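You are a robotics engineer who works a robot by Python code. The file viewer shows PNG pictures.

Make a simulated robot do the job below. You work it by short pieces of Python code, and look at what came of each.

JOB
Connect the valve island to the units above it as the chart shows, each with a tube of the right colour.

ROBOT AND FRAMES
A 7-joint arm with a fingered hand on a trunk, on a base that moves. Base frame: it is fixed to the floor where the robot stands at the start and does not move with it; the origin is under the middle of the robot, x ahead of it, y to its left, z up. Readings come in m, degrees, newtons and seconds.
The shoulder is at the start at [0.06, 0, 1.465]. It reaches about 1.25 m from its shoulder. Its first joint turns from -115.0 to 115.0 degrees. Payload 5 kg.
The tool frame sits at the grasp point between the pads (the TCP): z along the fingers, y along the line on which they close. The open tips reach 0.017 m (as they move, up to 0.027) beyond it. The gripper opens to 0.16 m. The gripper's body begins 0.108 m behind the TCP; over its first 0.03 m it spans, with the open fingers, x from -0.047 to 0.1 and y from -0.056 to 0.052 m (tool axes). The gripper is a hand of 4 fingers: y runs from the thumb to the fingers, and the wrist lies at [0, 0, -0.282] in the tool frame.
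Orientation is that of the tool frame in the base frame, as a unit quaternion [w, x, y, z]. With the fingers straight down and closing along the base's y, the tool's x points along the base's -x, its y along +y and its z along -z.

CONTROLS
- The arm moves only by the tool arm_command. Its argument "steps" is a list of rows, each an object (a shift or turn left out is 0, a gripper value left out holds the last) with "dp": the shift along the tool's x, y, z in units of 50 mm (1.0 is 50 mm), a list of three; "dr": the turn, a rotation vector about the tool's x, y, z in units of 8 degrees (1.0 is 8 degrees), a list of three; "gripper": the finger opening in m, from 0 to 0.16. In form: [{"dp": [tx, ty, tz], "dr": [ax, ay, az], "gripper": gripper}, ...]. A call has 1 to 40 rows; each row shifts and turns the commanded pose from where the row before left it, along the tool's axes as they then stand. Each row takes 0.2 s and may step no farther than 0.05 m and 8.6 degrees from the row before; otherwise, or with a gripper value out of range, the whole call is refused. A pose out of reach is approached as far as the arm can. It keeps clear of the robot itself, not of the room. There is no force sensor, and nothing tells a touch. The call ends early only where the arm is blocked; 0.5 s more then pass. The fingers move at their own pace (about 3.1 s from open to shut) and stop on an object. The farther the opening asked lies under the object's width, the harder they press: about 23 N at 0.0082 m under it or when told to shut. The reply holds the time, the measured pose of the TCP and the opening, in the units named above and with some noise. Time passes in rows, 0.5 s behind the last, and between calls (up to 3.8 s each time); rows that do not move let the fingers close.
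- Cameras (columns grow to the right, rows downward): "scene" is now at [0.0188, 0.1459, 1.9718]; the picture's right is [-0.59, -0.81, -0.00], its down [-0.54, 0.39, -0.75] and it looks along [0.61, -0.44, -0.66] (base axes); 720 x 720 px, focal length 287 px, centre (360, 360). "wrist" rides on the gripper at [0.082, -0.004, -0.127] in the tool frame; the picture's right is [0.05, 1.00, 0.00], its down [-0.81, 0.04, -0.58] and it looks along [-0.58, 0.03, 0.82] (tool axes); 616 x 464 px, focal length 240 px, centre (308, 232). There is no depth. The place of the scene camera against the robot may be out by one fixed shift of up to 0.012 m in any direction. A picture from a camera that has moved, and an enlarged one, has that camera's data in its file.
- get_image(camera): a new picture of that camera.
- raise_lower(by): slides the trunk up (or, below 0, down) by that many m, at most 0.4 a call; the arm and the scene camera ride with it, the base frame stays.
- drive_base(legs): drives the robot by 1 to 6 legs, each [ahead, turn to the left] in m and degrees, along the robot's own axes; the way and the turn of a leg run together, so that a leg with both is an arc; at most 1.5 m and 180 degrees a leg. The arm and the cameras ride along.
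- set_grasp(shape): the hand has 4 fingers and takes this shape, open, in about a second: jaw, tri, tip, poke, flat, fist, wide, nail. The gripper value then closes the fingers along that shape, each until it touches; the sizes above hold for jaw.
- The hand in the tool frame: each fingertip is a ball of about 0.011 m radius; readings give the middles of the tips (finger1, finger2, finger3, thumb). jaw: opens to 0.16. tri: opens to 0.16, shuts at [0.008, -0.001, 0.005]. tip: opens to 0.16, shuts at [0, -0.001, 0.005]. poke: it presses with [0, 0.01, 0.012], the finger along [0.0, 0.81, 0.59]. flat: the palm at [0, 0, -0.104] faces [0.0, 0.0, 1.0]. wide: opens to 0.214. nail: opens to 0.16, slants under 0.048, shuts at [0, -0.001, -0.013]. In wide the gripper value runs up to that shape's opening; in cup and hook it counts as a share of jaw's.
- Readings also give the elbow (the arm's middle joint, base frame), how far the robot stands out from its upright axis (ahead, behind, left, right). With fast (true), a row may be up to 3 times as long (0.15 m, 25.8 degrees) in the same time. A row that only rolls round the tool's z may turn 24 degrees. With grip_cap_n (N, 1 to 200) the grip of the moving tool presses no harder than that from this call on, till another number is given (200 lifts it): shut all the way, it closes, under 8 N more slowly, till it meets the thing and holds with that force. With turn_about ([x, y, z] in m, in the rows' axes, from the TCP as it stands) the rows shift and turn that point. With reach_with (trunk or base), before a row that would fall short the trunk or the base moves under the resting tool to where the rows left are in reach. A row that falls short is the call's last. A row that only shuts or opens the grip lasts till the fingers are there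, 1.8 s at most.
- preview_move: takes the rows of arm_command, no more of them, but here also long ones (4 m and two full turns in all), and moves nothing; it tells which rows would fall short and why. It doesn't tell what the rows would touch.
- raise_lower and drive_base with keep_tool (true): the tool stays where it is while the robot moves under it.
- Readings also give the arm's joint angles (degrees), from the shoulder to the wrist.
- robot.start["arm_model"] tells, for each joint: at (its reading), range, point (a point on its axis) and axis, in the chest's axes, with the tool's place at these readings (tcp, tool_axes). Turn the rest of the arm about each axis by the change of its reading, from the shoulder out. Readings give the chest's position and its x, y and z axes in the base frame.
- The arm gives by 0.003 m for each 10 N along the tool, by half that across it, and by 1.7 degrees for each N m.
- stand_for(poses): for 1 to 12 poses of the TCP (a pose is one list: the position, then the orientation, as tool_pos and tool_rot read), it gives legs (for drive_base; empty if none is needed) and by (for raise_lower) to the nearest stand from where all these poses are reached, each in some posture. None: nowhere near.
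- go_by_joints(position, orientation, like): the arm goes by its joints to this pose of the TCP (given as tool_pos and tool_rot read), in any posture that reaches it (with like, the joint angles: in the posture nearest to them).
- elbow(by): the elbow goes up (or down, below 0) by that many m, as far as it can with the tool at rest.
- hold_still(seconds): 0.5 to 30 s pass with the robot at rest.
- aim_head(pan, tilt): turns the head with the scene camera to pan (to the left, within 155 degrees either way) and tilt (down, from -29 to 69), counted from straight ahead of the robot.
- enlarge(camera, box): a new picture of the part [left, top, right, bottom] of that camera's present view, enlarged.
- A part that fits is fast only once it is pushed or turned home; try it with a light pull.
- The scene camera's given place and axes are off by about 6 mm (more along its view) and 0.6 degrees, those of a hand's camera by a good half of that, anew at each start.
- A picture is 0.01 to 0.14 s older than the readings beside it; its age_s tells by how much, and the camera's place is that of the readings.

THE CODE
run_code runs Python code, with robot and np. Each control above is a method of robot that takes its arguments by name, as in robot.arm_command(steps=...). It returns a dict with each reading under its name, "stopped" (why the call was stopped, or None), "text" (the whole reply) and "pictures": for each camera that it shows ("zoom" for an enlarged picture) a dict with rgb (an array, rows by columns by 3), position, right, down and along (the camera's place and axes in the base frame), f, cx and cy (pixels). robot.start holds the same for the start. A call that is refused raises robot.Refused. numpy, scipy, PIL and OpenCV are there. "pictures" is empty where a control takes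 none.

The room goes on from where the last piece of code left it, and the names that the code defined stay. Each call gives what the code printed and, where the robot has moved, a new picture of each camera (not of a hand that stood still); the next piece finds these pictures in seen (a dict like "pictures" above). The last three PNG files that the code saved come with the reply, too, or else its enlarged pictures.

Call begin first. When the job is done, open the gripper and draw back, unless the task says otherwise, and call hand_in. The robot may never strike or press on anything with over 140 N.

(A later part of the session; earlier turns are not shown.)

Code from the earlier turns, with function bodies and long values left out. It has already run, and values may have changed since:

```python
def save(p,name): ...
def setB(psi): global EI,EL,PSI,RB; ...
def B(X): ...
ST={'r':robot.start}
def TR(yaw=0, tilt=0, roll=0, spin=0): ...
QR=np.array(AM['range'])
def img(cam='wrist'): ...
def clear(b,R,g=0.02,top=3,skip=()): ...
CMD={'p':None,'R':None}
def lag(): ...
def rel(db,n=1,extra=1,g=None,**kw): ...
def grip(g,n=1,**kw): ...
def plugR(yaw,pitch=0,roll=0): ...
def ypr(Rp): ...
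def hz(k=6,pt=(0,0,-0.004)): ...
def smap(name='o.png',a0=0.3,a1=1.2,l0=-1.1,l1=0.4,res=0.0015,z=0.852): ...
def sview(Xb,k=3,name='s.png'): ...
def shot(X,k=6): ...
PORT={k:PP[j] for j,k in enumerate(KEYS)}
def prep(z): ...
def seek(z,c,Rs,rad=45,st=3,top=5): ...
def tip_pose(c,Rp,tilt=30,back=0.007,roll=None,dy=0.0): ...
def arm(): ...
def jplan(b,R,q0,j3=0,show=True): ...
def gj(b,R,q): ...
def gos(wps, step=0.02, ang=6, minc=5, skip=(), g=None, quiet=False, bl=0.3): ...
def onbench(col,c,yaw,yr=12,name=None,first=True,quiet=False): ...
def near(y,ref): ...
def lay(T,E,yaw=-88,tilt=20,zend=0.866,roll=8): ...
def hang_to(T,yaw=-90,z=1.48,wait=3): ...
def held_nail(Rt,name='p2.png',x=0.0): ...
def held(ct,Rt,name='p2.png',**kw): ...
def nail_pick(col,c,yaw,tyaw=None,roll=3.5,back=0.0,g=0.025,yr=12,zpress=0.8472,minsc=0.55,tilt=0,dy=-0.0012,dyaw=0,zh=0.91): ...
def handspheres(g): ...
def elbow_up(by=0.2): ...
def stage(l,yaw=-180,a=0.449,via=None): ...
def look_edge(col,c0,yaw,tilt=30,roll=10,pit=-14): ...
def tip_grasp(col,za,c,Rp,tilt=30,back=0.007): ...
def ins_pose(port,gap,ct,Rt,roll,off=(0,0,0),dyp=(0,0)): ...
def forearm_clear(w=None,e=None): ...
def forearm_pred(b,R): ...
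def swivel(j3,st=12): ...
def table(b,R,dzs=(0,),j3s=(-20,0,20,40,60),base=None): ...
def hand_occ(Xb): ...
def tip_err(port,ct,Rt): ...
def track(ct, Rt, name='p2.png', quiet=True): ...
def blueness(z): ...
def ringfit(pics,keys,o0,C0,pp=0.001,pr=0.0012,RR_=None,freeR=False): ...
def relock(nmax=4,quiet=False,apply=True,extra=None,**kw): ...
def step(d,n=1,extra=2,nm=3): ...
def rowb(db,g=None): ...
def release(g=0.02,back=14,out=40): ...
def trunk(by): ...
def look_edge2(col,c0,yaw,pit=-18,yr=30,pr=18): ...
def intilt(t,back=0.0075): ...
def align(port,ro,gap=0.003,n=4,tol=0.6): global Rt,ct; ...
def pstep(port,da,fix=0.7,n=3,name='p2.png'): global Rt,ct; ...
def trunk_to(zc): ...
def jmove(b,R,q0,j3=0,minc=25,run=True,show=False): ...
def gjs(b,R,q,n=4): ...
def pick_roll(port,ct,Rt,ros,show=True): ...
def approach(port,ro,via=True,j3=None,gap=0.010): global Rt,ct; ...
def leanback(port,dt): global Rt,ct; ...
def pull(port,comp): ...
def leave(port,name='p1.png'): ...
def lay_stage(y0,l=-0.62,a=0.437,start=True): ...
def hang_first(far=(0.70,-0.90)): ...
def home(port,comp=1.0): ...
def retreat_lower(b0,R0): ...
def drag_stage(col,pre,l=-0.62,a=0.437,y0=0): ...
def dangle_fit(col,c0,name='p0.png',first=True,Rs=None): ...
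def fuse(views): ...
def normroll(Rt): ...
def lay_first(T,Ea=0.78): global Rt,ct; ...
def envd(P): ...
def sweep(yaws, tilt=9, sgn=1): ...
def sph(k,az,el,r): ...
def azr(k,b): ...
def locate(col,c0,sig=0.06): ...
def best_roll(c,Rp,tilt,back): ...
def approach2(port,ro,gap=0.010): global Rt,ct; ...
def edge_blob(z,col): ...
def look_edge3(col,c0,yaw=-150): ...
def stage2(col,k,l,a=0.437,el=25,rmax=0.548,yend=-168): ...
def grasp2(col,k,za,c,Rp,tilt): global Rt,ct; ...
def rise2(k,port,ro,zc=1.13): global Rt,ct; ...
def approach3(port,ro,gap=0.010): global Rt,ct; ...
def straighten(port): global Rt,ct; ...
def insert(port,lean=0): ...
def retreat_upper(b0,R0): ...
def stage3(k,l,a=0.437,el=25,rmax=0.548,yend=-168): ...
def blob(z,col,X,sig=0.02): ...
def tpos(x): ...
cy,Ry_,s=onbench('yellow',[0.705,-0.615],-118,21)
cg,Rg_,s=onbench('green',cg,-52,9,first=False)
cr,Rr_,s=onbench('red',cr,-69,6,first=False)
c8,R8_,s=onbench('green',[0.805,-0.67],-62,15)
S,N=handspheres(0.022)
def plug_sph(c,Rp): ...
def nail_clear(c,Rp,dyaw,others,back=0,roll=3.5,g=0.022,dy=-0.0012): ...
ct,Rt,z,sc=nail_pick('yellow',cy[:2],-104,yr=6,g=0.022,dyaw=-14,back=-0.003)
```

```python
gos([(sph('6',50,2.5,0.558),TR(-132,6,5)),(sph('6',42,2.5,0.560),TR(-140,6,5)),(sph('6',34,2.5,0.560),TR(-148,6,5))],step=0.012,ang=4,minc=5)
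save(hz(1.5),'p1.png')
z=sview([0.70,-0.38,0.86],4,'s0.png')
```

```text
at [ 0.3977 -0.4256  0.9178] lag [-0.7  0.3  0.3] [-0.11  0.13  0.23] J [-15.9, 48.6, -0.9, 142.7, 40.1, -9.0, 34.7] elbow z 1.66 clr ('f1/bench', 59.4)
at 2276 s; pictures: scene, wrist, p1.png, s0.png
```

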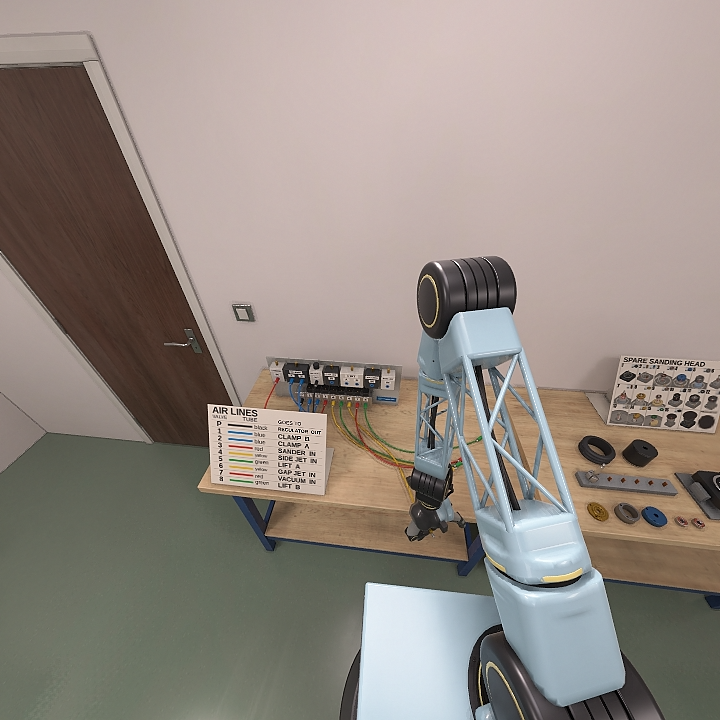

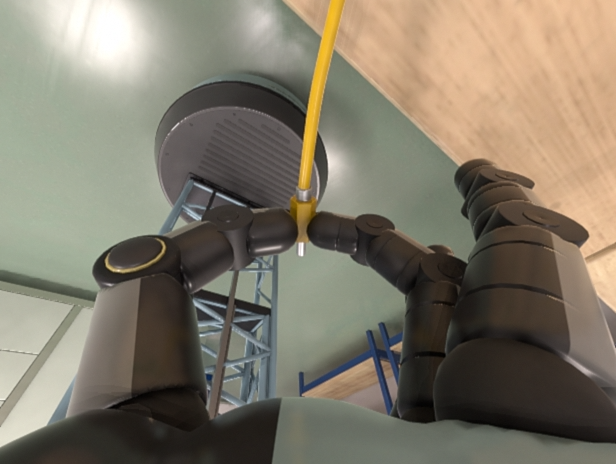

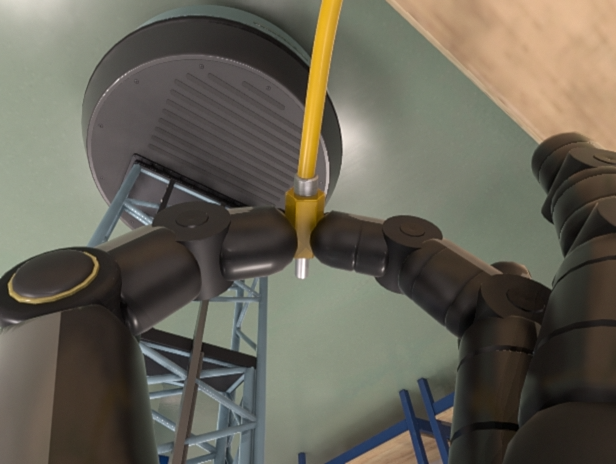

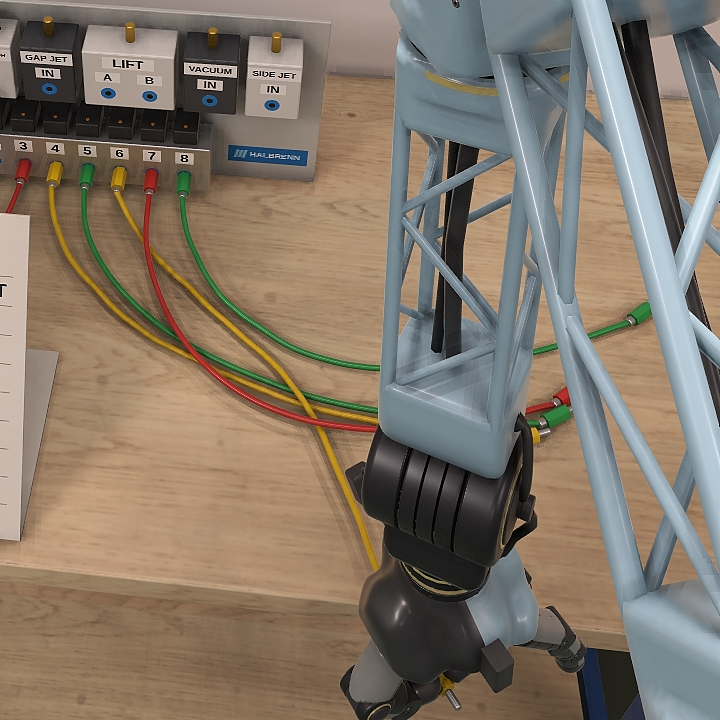

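```python
gos([(sph('6',38,12,0.553),TR(-144,16,2)),(sph('6',42,22,0.55),TR(-140,25,0)),(sph('6',46,34,0.545),TR(-136,36,0))],step=0.012,ang=4,minc=5)
save(hz(1.5),'p1.png')
z=sview([0.72,-0.38,0.92],3.5,'s0.png')
```

```text
at [ 0.5476 -0.4378  1.1982] lag [-1.4  0.4  0.5] [ 0.3  -0.07  0.  ] J [-50.6, 41.8, -48.3, 109.9, 8.3, 69.4, 44.6] elbow z 1.71 clr ('f1/bench', 66.9)
at 2283 s; pictures: scene, wrist, p1.png, s0.png
```

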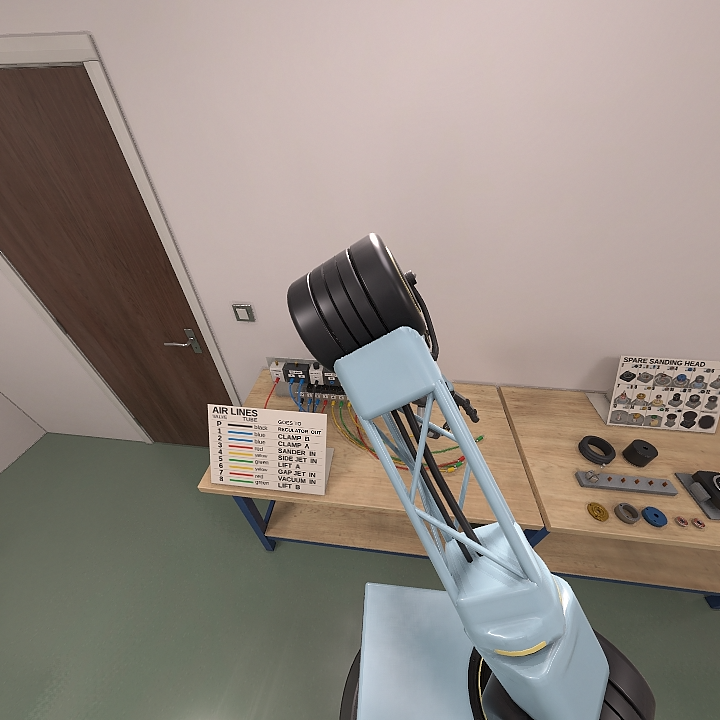

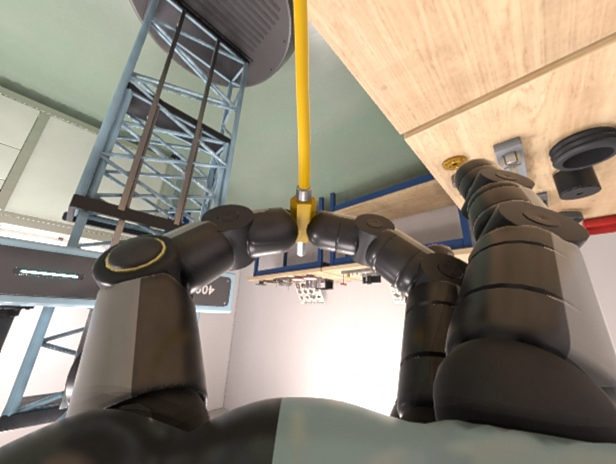

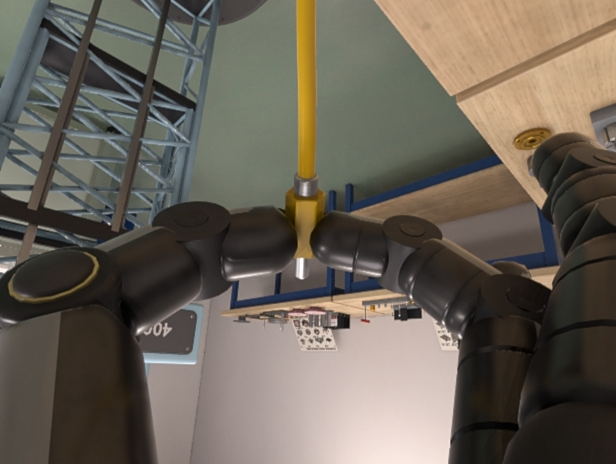

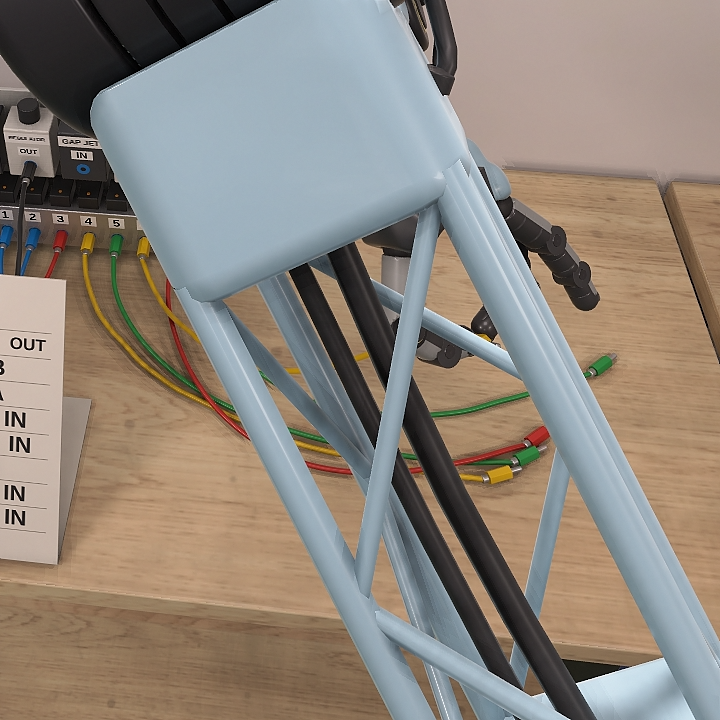

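```python
def stage4(col,k,l,a=0.437,el=22,rmax=0.548,yend=-168):
    az1,r1=azr(k,[a,l,0.858]);print(az1,r1)
    wps=[(sph(k,az1,el*0.85,rmax),TR(-180+az1*0.6,15,0)),(sph(k,az1,el*0.35,min(r1+0.01,rmax)),TR(0.5*(-180+az1*0.5+yend),8,5)),([a+0.002,l,0.895],TR(yend,0,11)),([a,l,0.858],TR(yend,0,12))]
    gos(wps,step=0.015,ang=5,minc=1)
    if np.linalg.norm(lag()[0])>5: raise Exception('lag')
    save(hz(1.5),'p1.png')
    grip(0.03,1,grip_cap_n=200);rel([0,0,0.07],n=3,extra=0)
    return look_edge3(col,np.array([a-0.002,l-0.01,0.84]),-180+az1*0.85)
za,c,Rp,s=stage4('yellow','6',PORT['6'][1]-0.345)
```

```text
39.10101426679903 0.5481654495140931
at [ 0.437  -0.4578  0.858 ] lag [ 1.  -1.9 -0.4] [ 0.07 -0.06 -0.07] J [-5.0, 58.1, 7.1, 137.3, 50.1, -23.7, 40.1] elbow z 1.59 clr ('f1/bench', 14.2)
rough [ 0.4424 -0.4901  0.846 ]
triangulated [ 0.4382 -0.4935  0.8335]
  view [ 0.4406 -0.4899  0.8353] [-129.2  -20.8   19.1] score 0.84
pose [ 0.4406 -0.4899  0.8353] [-129.2  -20.8   19.1]
at 2300 s; pictures: scene, wrist, p1.png, p0.png
```

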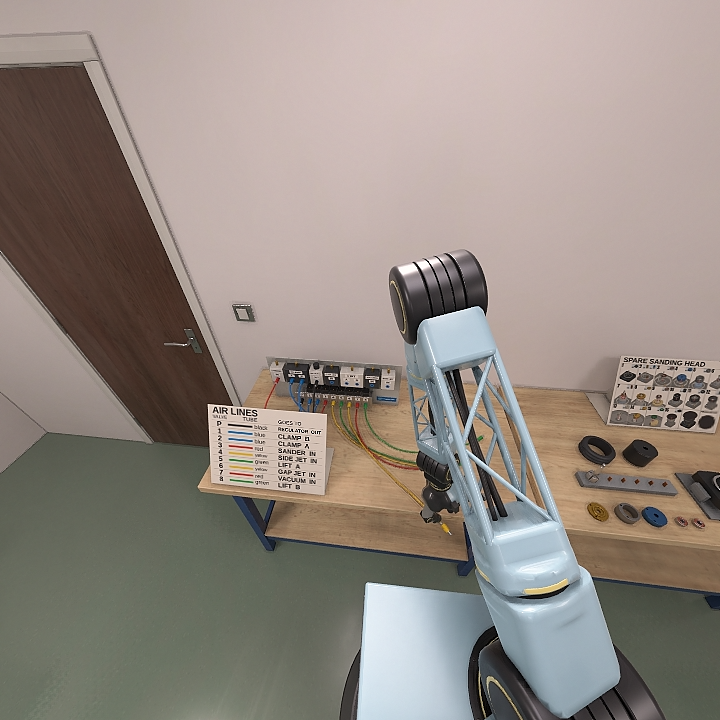

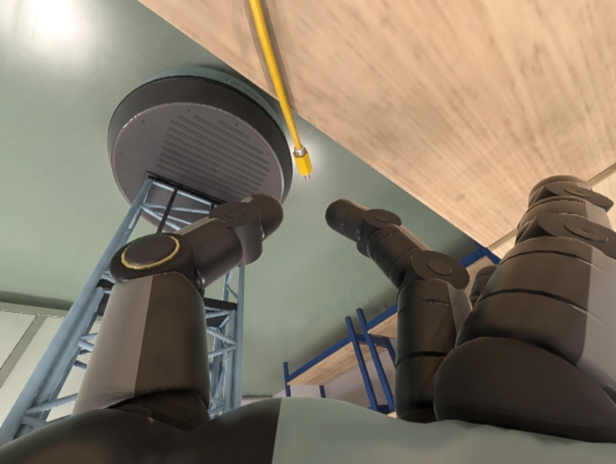

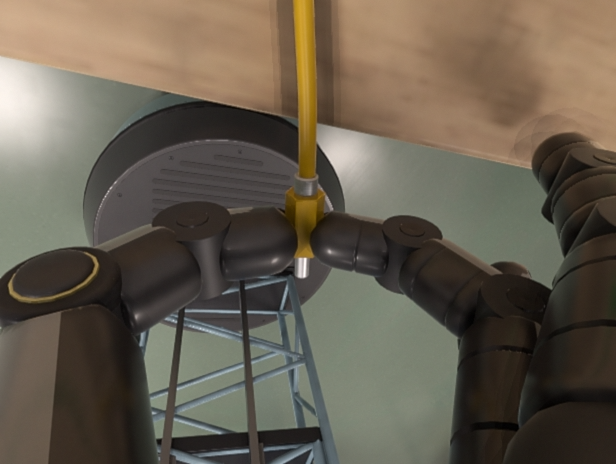

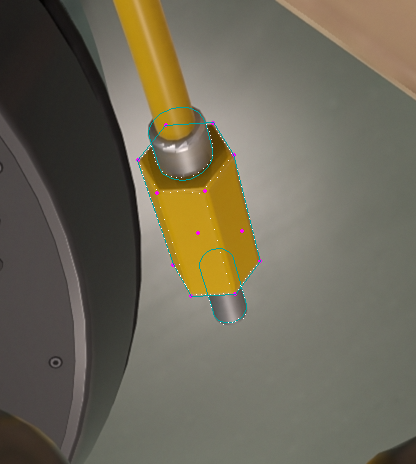

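```python
grasp2('yellow','6',za,c,Rp,30)
```

```text
roll 48 [('f2/bench', 12.6), ('th/bench', 28.5)] ('bench', 198.4) every row is in reach
fingertips at the last pose, as now be
at [ 0.4212 -0.4428  0.8891] lag [-0.5 -1.4  1. ] [-0.05 -0.3  -0.05] J [-47.4, 65.0, -7.4, 137.5, 78.5, -36.2, 34.3] clr ('th/bench', 53.6)
('bench', 251.1)
plug [ 0.4417 -0.4906  0.8377] [-129.7  -20.3   19.8] score 0.84 roll 48
before closing [-6.7 -0.3 -0.2] score 0.82
opening 0.0104 0.0102
held rel [ -0.8 -28.4  25.6] pinch in plug [-6.5 -0.5 -0.5] world [ 0.4414 -0.4901  0.8735] [-131.4  -19.7   73.4] score 0.75
radius 0.5582184466297838
at [ 0.5133 -0.4327  1.0845] lag [-0.2  2.   0.5] [-0.07 -0.19 -0.16] J [-41.6, 34.2, -36.3, 130.4, 24.8, 30.5, 22.1] elbow z 1.76 clr ('th/bench', 32.4)
('chart', 366.5)
at 2312 s; pictures: scene, wrist, p0.png, p1.png, p2.png
```

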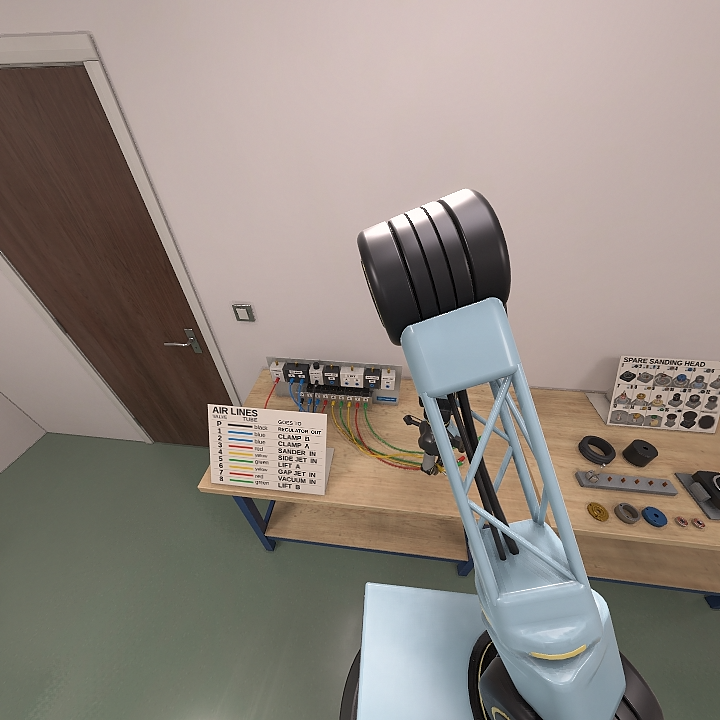

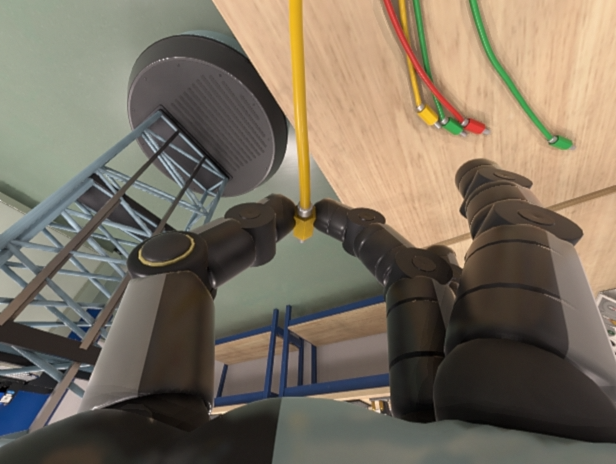

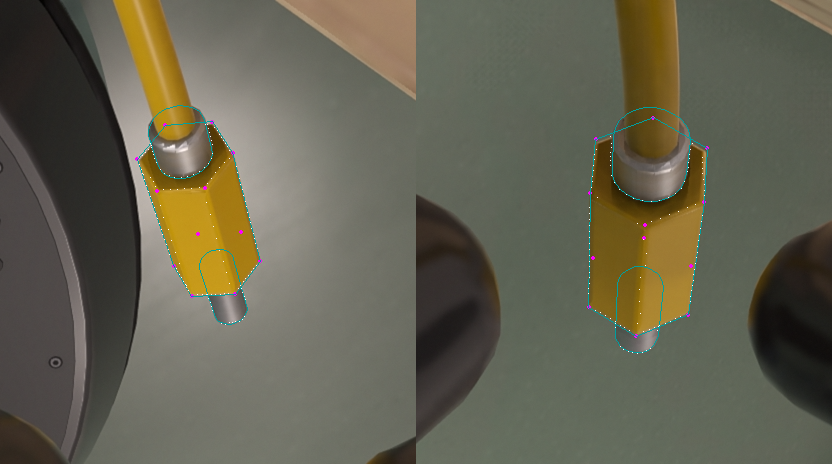

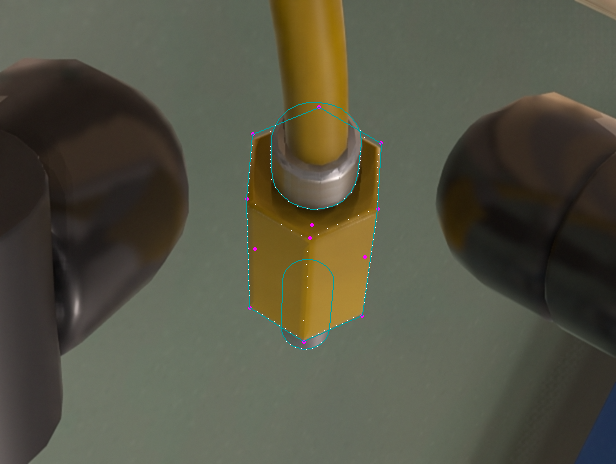

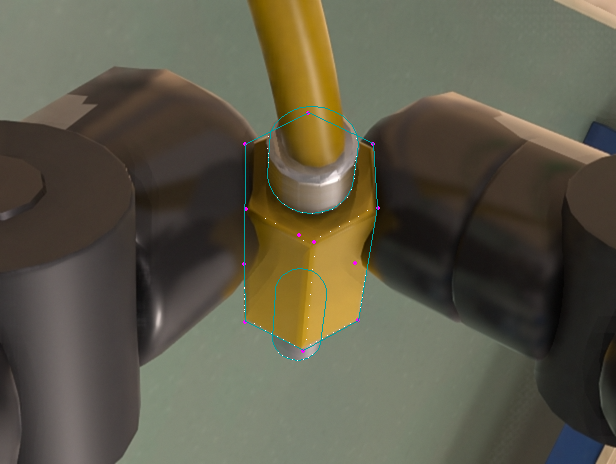

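```python
print(QR.T);print(pick_roll('GAP',ct,Rt,range(36,68,4)))
def rise3(k,l=None):
    global ct,Rt
    l=PORT[k][1] if l is None else l
    gos([(np.array([0.60,l-0.27,1.20]),TR(-115,28,0)),(np.array([0.72,l-0.18,1.26]),TR(-65,34,0)),(np.array([0.785,l-0.08,1.25]),TR(-10,30,0))],step=0.015,ang=5,minc=15)
    ct,Rt,z,sc=held(ct,Rt,'p2.png',pr=6,yr=4,rr=(-10,0,10),rad=30);Rt=normroll(Rt)
    trunk_to(1.13);swivel(0)
    z=sview([0.8,l-0.1,1.03],2.5,'s0.png')
rise3('6',-0.09)
for ro in (44,50,56):
    b,R=ins_pose('GAP',-0.014,ct,Rt,ro);print(ro,forearm_pred(b,R))
```

```text
[[-112.  -18. -147.    2. -164. -115. -172.]
 [ 112.  155.  147.  147.  164.  115.  172.]]
36 [('f3/nip', -13.2), ('f3/units', 0.6)] [('f3/units', 12.2)]
40 [('f3/nip', -13.2), ('f3/units', 5.3)] [('f3/nip', 13.3)]
44 [('f3/nip', -13.2), ('f3/units', 9.6)] [('f3/nip', 13.3)]
48 [('f3/nip', -10.4), ('f3/units', 13.6)] [('f3/nip', 13.3)]
52 [('f3/nip', -6.8), ('f3/units', 17.1)] [('f3/nip', 13.7)]
56 [('f3/nip', -1.1), ('f3/units', 20.3)] [('f3/nip', 15.2)]
60 [('f3/nip', 5.4), ('f3/units', 23.0)] [('f3/nip', 18.2)]
64 [('f3/nip', 11.0), ('f3/units', 25.3)] [('f3/nip', 22.4)]
(64, 11.0)
at [ 0.785 -0.17   1.25 ] lag [-0.2  1.8  1. ] [ 0.03 -0.2  -0.  ] J [-45.0, 32.8, -20.6, 99.9, -18.3, 26.8, -34.2] elbow z 1.76 clr ('f1/chart', 167.3)
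held rel [ -1.5 -26.4  25.1] pinch in plug [-6.4 -0.5 -0.3] world [ 0.7932 -0.1718  1.2464] [-11.3   3.6  25.9] score 0.74
trunk None chest z 1.130 lag [-0.2  0.6 -0.9]
J [-43.3, 21.7, -18.6, 85.1, -14.3, 51.2, -44.8] elbow [ 0.2385 -0.3405  1.5787]
J [-30.2, 20.7, -0.7, 85.5, -23.9, 52.5, -38.1] elbow [ 0.2524 -0.3761  1.5806]
(array([-0.1, -0.1,  0.3]), array([ 0.16, -0.15, -0.08])) ('chart', 335.7)
44 (('chart', 146.4), array([  9.,  50.,  46.,  91., -21.,   7., -49.]))
50 (('nip', 145.5), array([ 15.,  55.,  53.,  93., -25.,   4., -48.]))
56 (('units', 133.0), array([ 19.,  60.,  58.,  94., -30.,   1., -46.]))
at 2326 s; pictures: scene, wrist, p2.png, s0.png
```

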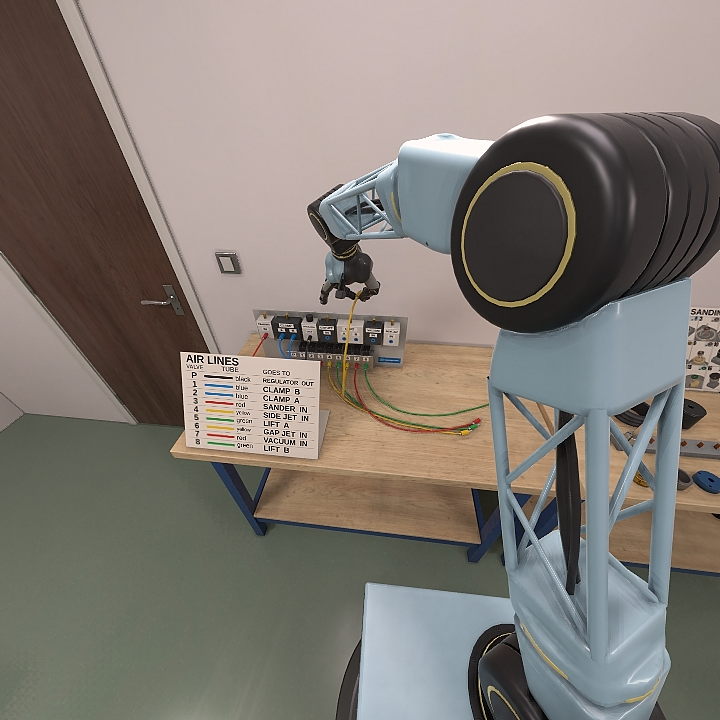

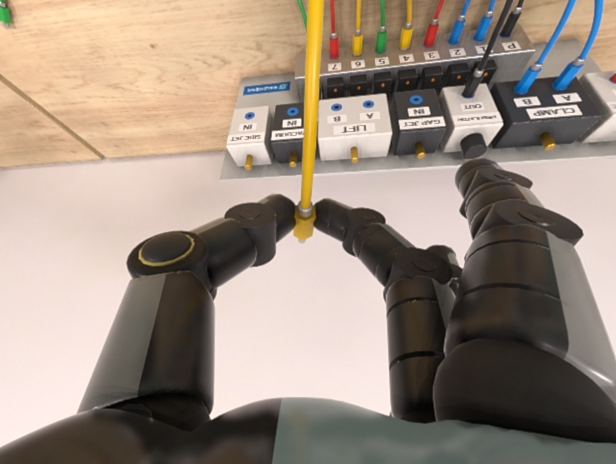

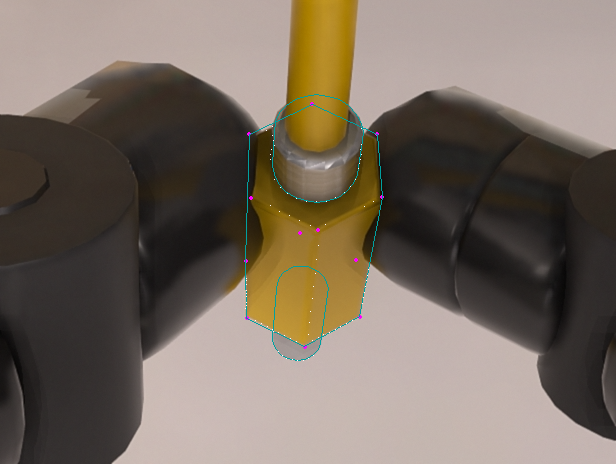

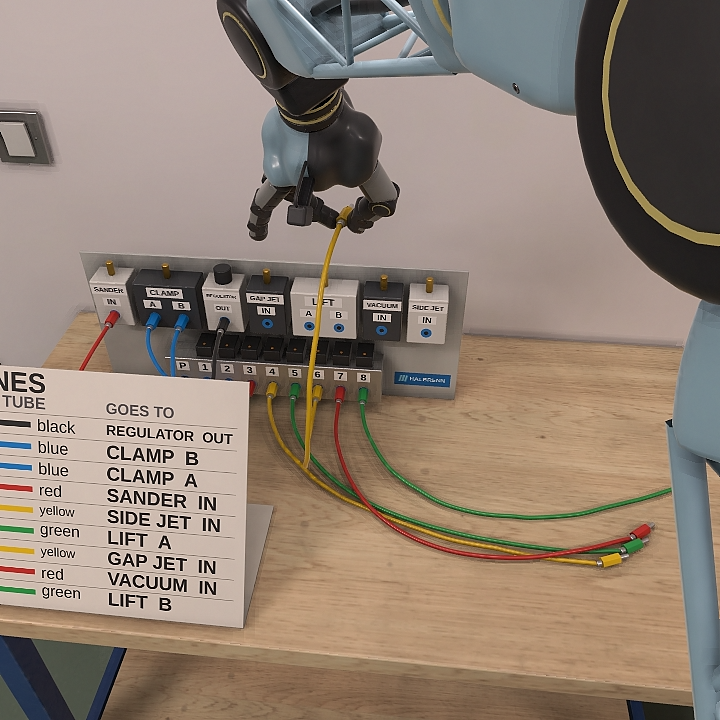

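```python
for ro in (56,60,64,68,72,76):
    b,R=ins_pose('GAP',-0.0150,ct,Rt,ro);print(ro,clear(b,R,0.012,6),forearm_pred(b,R))
```

```text
56 [('f3/nip', -2.2), ('th/units', 5.4), ('f2/units', 6.4), ('f3/units', 19.8), ('f3/panel', 27.1), ('palm/units', 28.4)] (('units', 132.2), array([ 19.,  60.,  58.,  94., -29.,   1., -46.]))
60 [('f3/nip', 4.2), ('th/units', 5.4), ('f2/units', 6.4), ('f3/units', 22.6), ('f3/panel', 27.7), ('palm/units', 28.4)] (('units', 123.9), array([ 21.,  63.,  62.,  95., -33.,  -1., -45.]))
64 [('th/units', 5.4), ('f2/units', 6.4), ('f3/nip', 10.8), ('f3/units', 25.0), ('th/valves', 28.3), ('f3/panel', 28.4)] (('units', 116.5), array([ 24.,  67.,  65.,  95., -36.,  -2., -45.]))
68 [('th/units', 5.4), ('f2/units', 6.4), ('f3/nip', 9.3), ('th/valves', 26.8), ('f3/units', 26.9), ('palm/units', 28.4)] (('units', 115.6), array([  4.,  50.,  29.,  95., -71., -32.,  15.]))
72 [('th/units', 5.4), ('f2/units', 6.4), ('f3/nip', 8.6), ('f3/units', 25.5), ('th/valves', 25.5), ('palm/units', 28.4)] (('units', 110.2), array([  5.,  52.,  30.,  96., -69., -35.,  13.]))
76 [('th/units', 5.4), ('f2/units', 6.4), ('f3/nip', 7.2), ('f3/units', 22.4), ('th/valves', 24.3), ('palm/units', 28.4)] (('units', 106.3), array([  6.,  53.,  31.,  96., -68., -39.,  12.]))
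at 2326 s; pictures: none, as the robot has not moved
```

```python
RO=65;port='GAP'
b,R=ins_pose(port,0.01,ct,Rt,RO)
gos([(np.array([0.80,b[1]-0.06,1.21]),R)],step=0.012,ang=4,minc=15);print(forearm_clear())
approach3(port,RO);ok=align(port,RO,n=4,tol=0.8);print(ok)
z=sview([0.82,-0.05,1.03],5,'s0.png')
```

```text
at [ 0.8    -0.1043  1.21  ] lag [ 0.  -0.2 -0.6] [-0.05  0.11  0.22] J [35.6, 44.2, 70.7, 104.9, 52.8, 8.6, -115.5] elbow z 1.48 clr ('th/nip', 128.2)
('chart', 287.3)
(('units', 181.1), array([  29.,   62.,   71.,  101.,   45.,   -2., -122.]))
at [ 0.835  -0.0548  1.09  ] lag [-0.3 -0.6  0.3] [-0.14 -0.26 -0.16] J [28.5, 62.1, 71.2, 101.1, 44.2, -2.3, -120.6] elbow z 1.35 clr ('th/units', 43.8)
rings {'GAP': 19, 'REG': 33, 'CB': 3, 'CA': 10, 'SAN': 23, '4': 25, '5': 30, '3': 26, '2': 30} hand off by [-0.9 -0.9  0.1] [-0.06 -0.09 -0.02] dR 0.04
held rel [ -1.7 -25.9  23.2] pinch in plug [-6.7 -0.6  0.4] world [ 0.8425 -0.0513  1.0877] [-0.2 -0.2 88.3] score 0.76
('units', 182.5) (('units', 134.7), array([  27.,   72.,   71.,   99.,   39.,   -5., -124.]))
at [ 0.848  -0.0451  1.0162] lag [ 1.5  0.8 -2.4] [0.01 0.12 0.28] J [26.9, 72.1, 71.5, 98.6, 43.2, -5.0, -128.4] clr ('f3/nip', 21.7)
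align GAP dev [-0.3 -0.2 -2.2] tip [-10.31   0.04  -2.41] [ 0.4 -0.3] rel [ -1.7 -26.1  23.3] sc 0.79 ('units', 133.1)
align GAP dev [0.3 0.2 0.4] tip [-2.74  0.13  0.44] [ 0.4 -0.2] rel [ -1.7 -26.   22.7] sc 0.80 ('units', 127.3)
True
at 2337 s; pictures: scene, wrist, p2.png, s0.png
```

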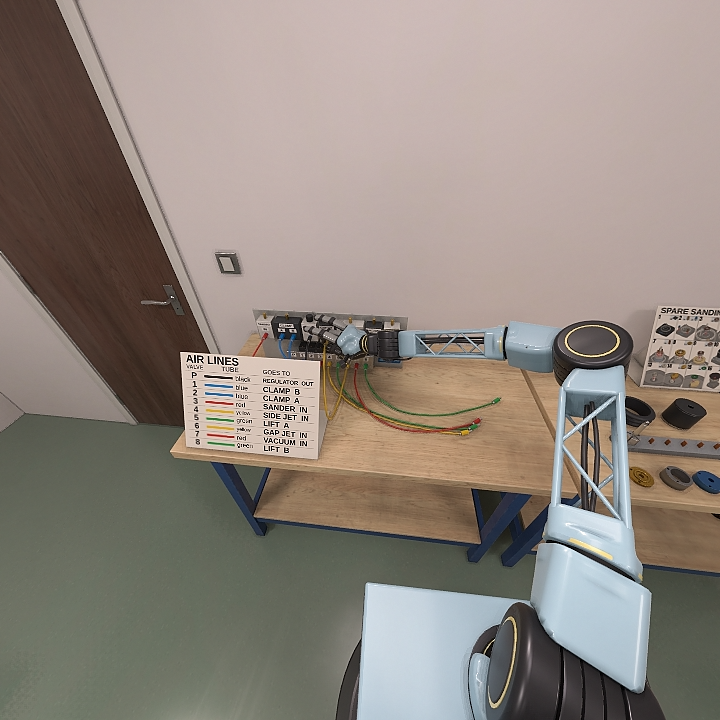

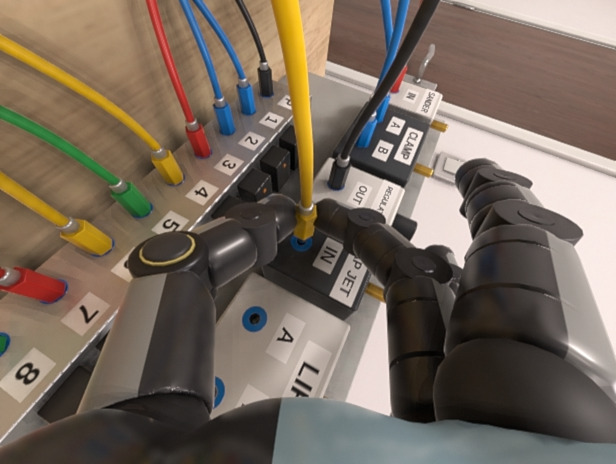

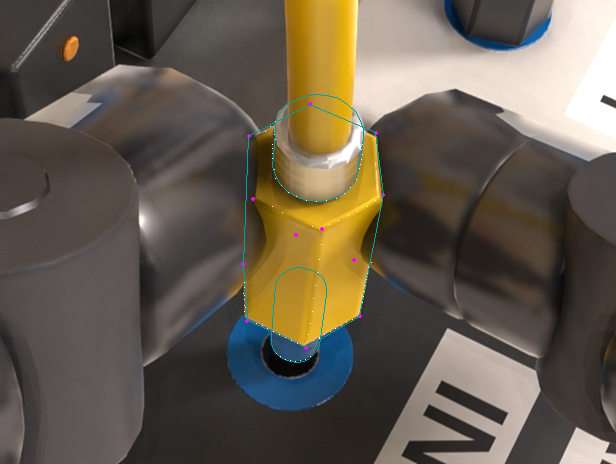

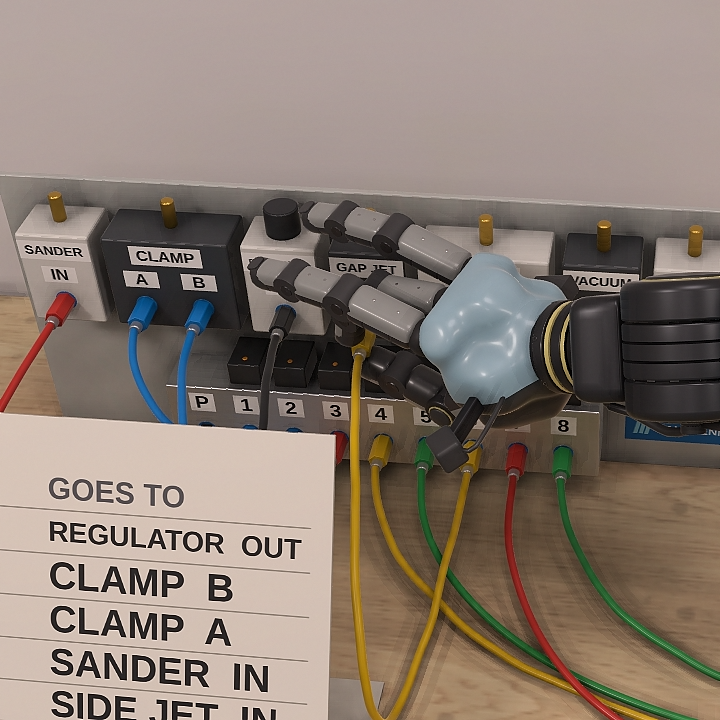

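```python
insert('GAP')
z=sview([0.86,-0.02,1.05],6,'s0.png')
```

```text
push 6.9 dev [-0.8 -0.1 -0. ] tip [ 3.31  0.34 -0.  ] [ 1.2 -0.3] rel [ -1.4 -26.8  23.6] pinch [-6.5 -0.5  0.3] sc 0.80 op 0.0095
push 5.5 dev [-0.5 -0.2  0.3] tip [8.46 0.38 0.19] [ 1.4 -0.3] rel [ -1.3 -26.9  24.7] pinch [-6.7 -0.4  0.4] sc 0.69 op 0.0095
push 3.0 dev [-1.7  0.7 -0.1] tip [9.89 0.4  0.03] [ 0.1 -0.4] rel [ -2.  -25.6  23.7] pinch [-6.8 -0.4  0.6] sc 0.74 op 0.0096
push 3.0 dev [-1.4  0.4 -0.2] tip [11.28  0.39 -0.07] [-0.7 -0.3] rel [ -2.4 -24.8  22.8] pinch [-6.6 -0.5  0.6] sc 0.78 op 0.0098
push 3.0 dev [ 0.3 -0.2  0.5] tip [14.73  0.59  0.15] [-0.1 -0.4] rel [ -2.1 -25.4  24.1] pinch [-6.7 -0.3  0.7] sc 0.72 op 0.0097
push 2.0 dev [-0.9  0.1 -0.1] tip [15.71  0.71 -0.02] [-0.3 -0.4] rel [ -2.2 -25.2  23.1] pinch [-6.6 -0.3  0.8] sc 0.71 op 0.0097
push 2.0 dev [-1.6  0.2  0. ] tip [15.95  0.71 -0.08] [-0.6 -0.5] rel [ -2.4 -24.8  22.9] pinch [-6.5 -0.2  0.8] sc 0.70 op 0.0097
home True click True compression 6.2 [-0.0303, 0.0936, 0.004] [('th/units', 4.5), ('f2/units', 5.6)]
push -6.2 dev [ 5.2 -0.3 -0.3] tip [15.09  0.49 -0.05] [-0.  -0.4] rel [ -2.  -25.7  23. ] pinch [-6.6 -0.5  0.6] sc 0.72 op 0.0097
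push -3.0 dev [ 2.6 -0.6  0.2] tip [14.84  0.49  0.09] [ 1.  -0.4] rel [ -1.5 -26.7  23.8] pinch [-6.7 -0.4  0.5] sc 0.71 op 0.0097
pull: hand moved 1.3 of 9.2
LATCHED GAP
at 2347 s; pictures: scene, wrist, p1.png, p2.png, s0.png
```

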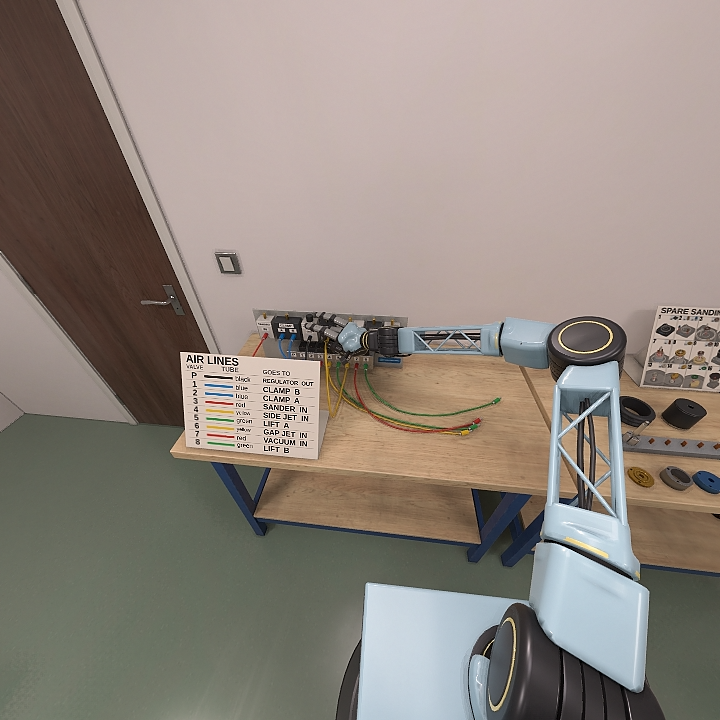

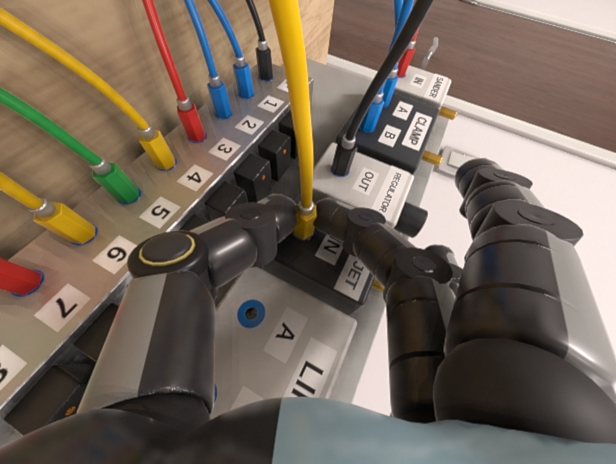

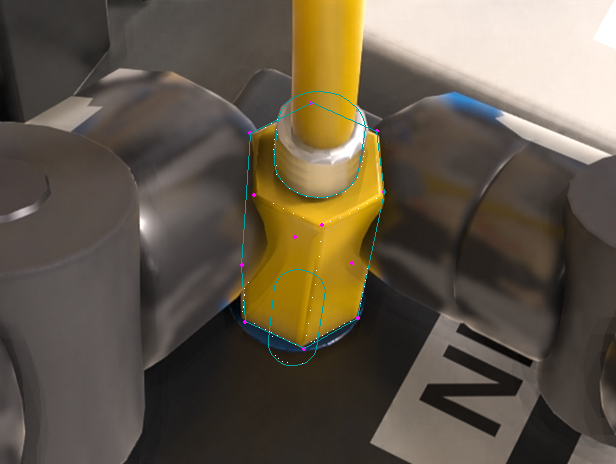

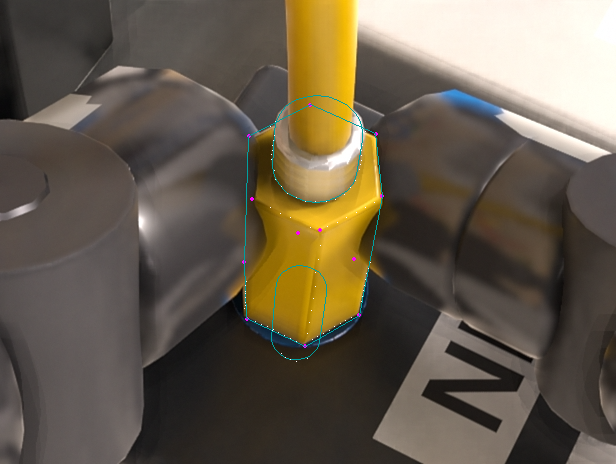

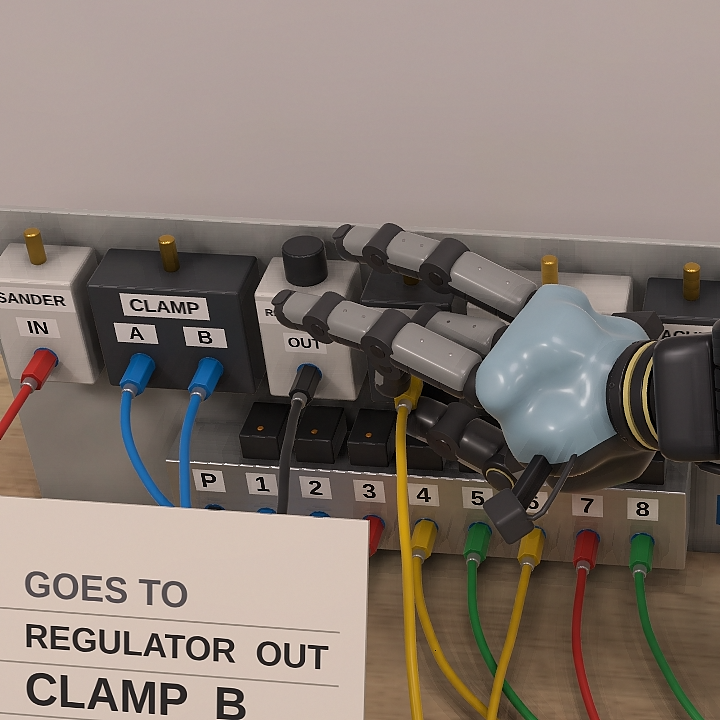

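```python
b0,R0=leave('GAP')
retreat_upper(b0,R0)
save(img('wrist'),'p0.png')
smap('o.png',0.42,1.1,-1.1,0.1,0.0013)
```

```text
[[0.0301, 0.1254, -0.0154], [0.0005, 0.0193, 0.006], [-0.03, 0.1252, -0.0151], [0.0001, -0.024, 0.0043]] (array([-1.2,  1.9,  1.4]), array([0.19, 0.14, 0.07]))
rings {'LA': 57, 'LB': 59, 'GAP': 2, 'REG': 30, 'CB': 7} hand off by [-1.7  0.4  0.6] [ 0.07 -0.01 -0.01] dR -0.02
trunk None chest z 1.359 lag [ 1.1 -0.   0.7]
J [2.9, 37.2, 21.5, 96.9, -17.0, 49.3, -62.9] elbow [ 0.4021 -0.4829  1.734 ]
at 2359 s; pictures: scene, wrist, p1.png, p0.png, o.png
```

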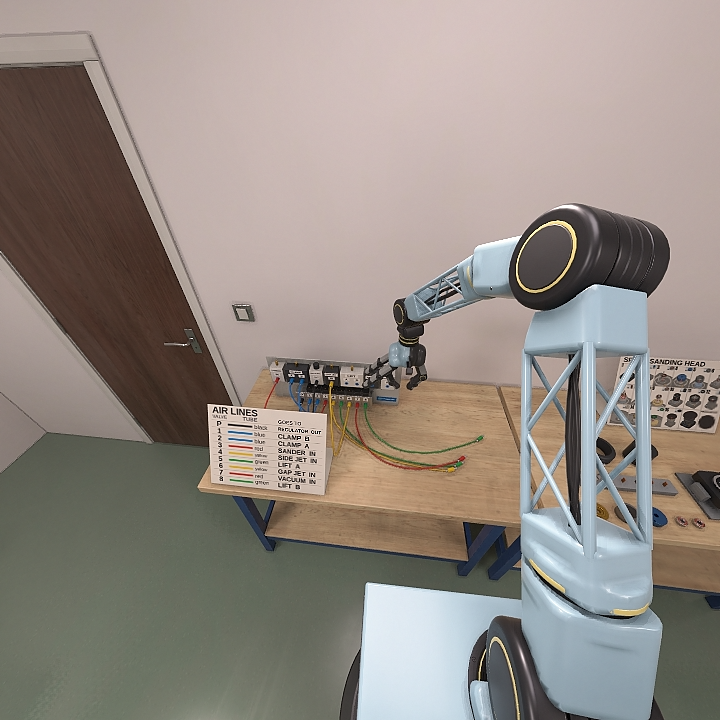

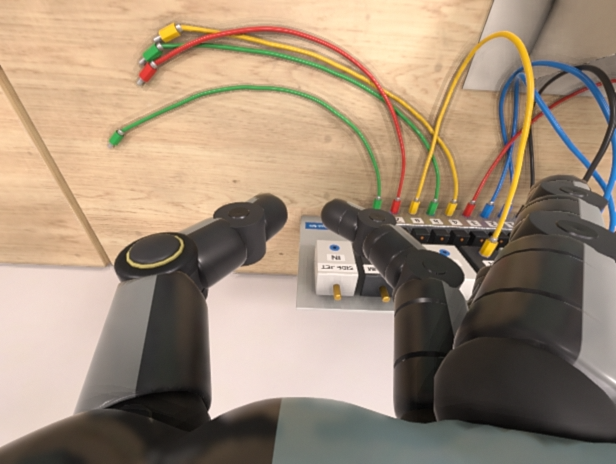

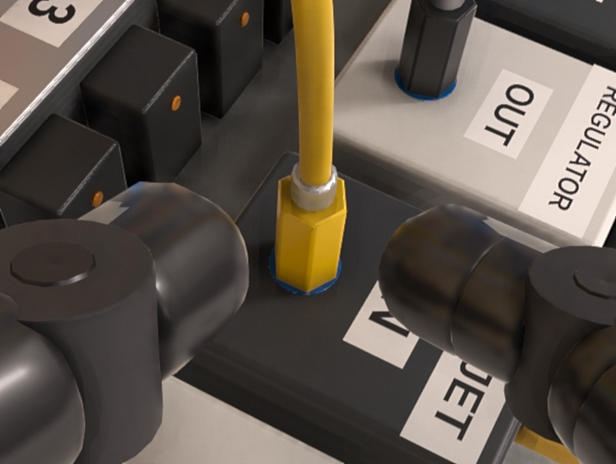

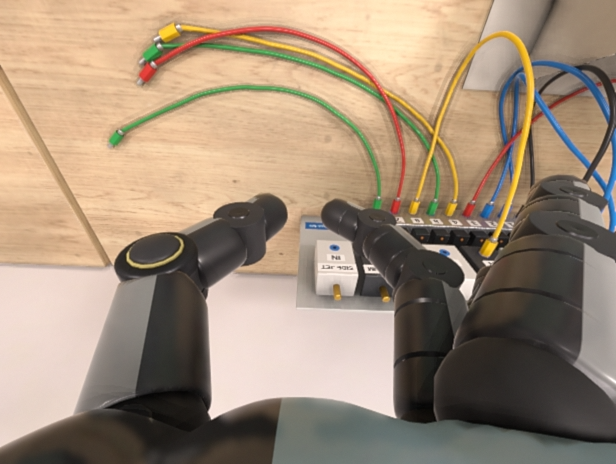

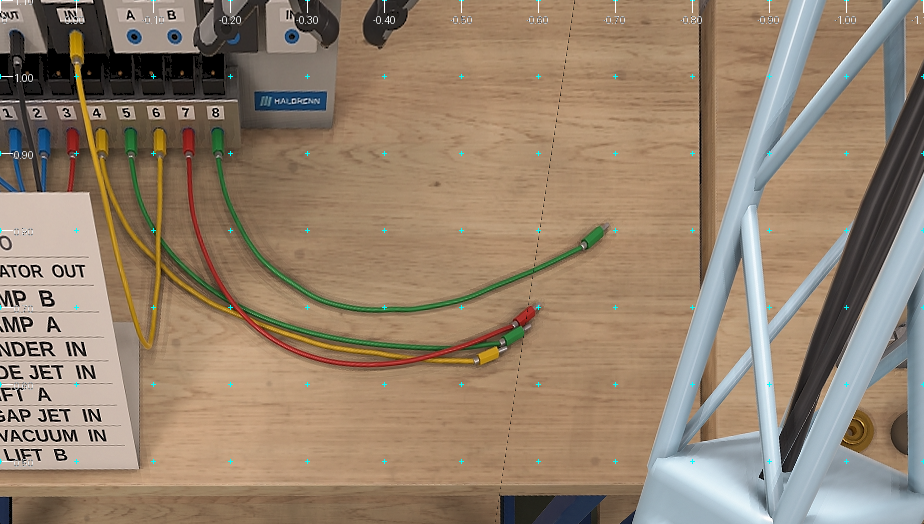

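```python
gos([(np.array([0.70,-0.47,1.08]),TR(-35,0,3.5)),(np.array([0.665,-0.565,0.94]),TR(-65,0,3.5))])
grip(0.14,2,grip_cap_n=200)
save(shot(np.array([0.665,-0.56,0.855]),2.5),'p0.png')
cr,Rr_,s=onbench('red',[0.688,-0.583],-52,15)
cg,Rg_,s=onbench('green',[0.663,-0.567],-56,15)
cy,Ry_,s=onbench('yellow',[0.637,-0.537],-70,15)
print(ST['r']['fingertips'])
```

```text
at [ 0.665 -0.565  0.94 ] lag [-0.  -0.3  0.4] [-0.25  0.34  0.12] J [11.7, 49.8, 3.1, 112.8, -2.6, 14.8, -31.4] elbow z 1.65 clr ('th/bench', 74.7)
plug [ 0.6884 -0.5763  0.855 ] -50.6 score 0.86
plug [ 0.6639 -0.5611  0.855 ] -59.2 score 0.87
plug [ 0.6385 -0.5284  0.855 ] -67.8 score 0.81
[[0.0301, 0.1254, -0.0154], [0.0001, 0.08, 0.0059], [-0.03, 0.1252, -0.0151], [0.0001, -0.0839, 0.0041]]
at 2366 s; pictures: scene, wrist, p0.png
```

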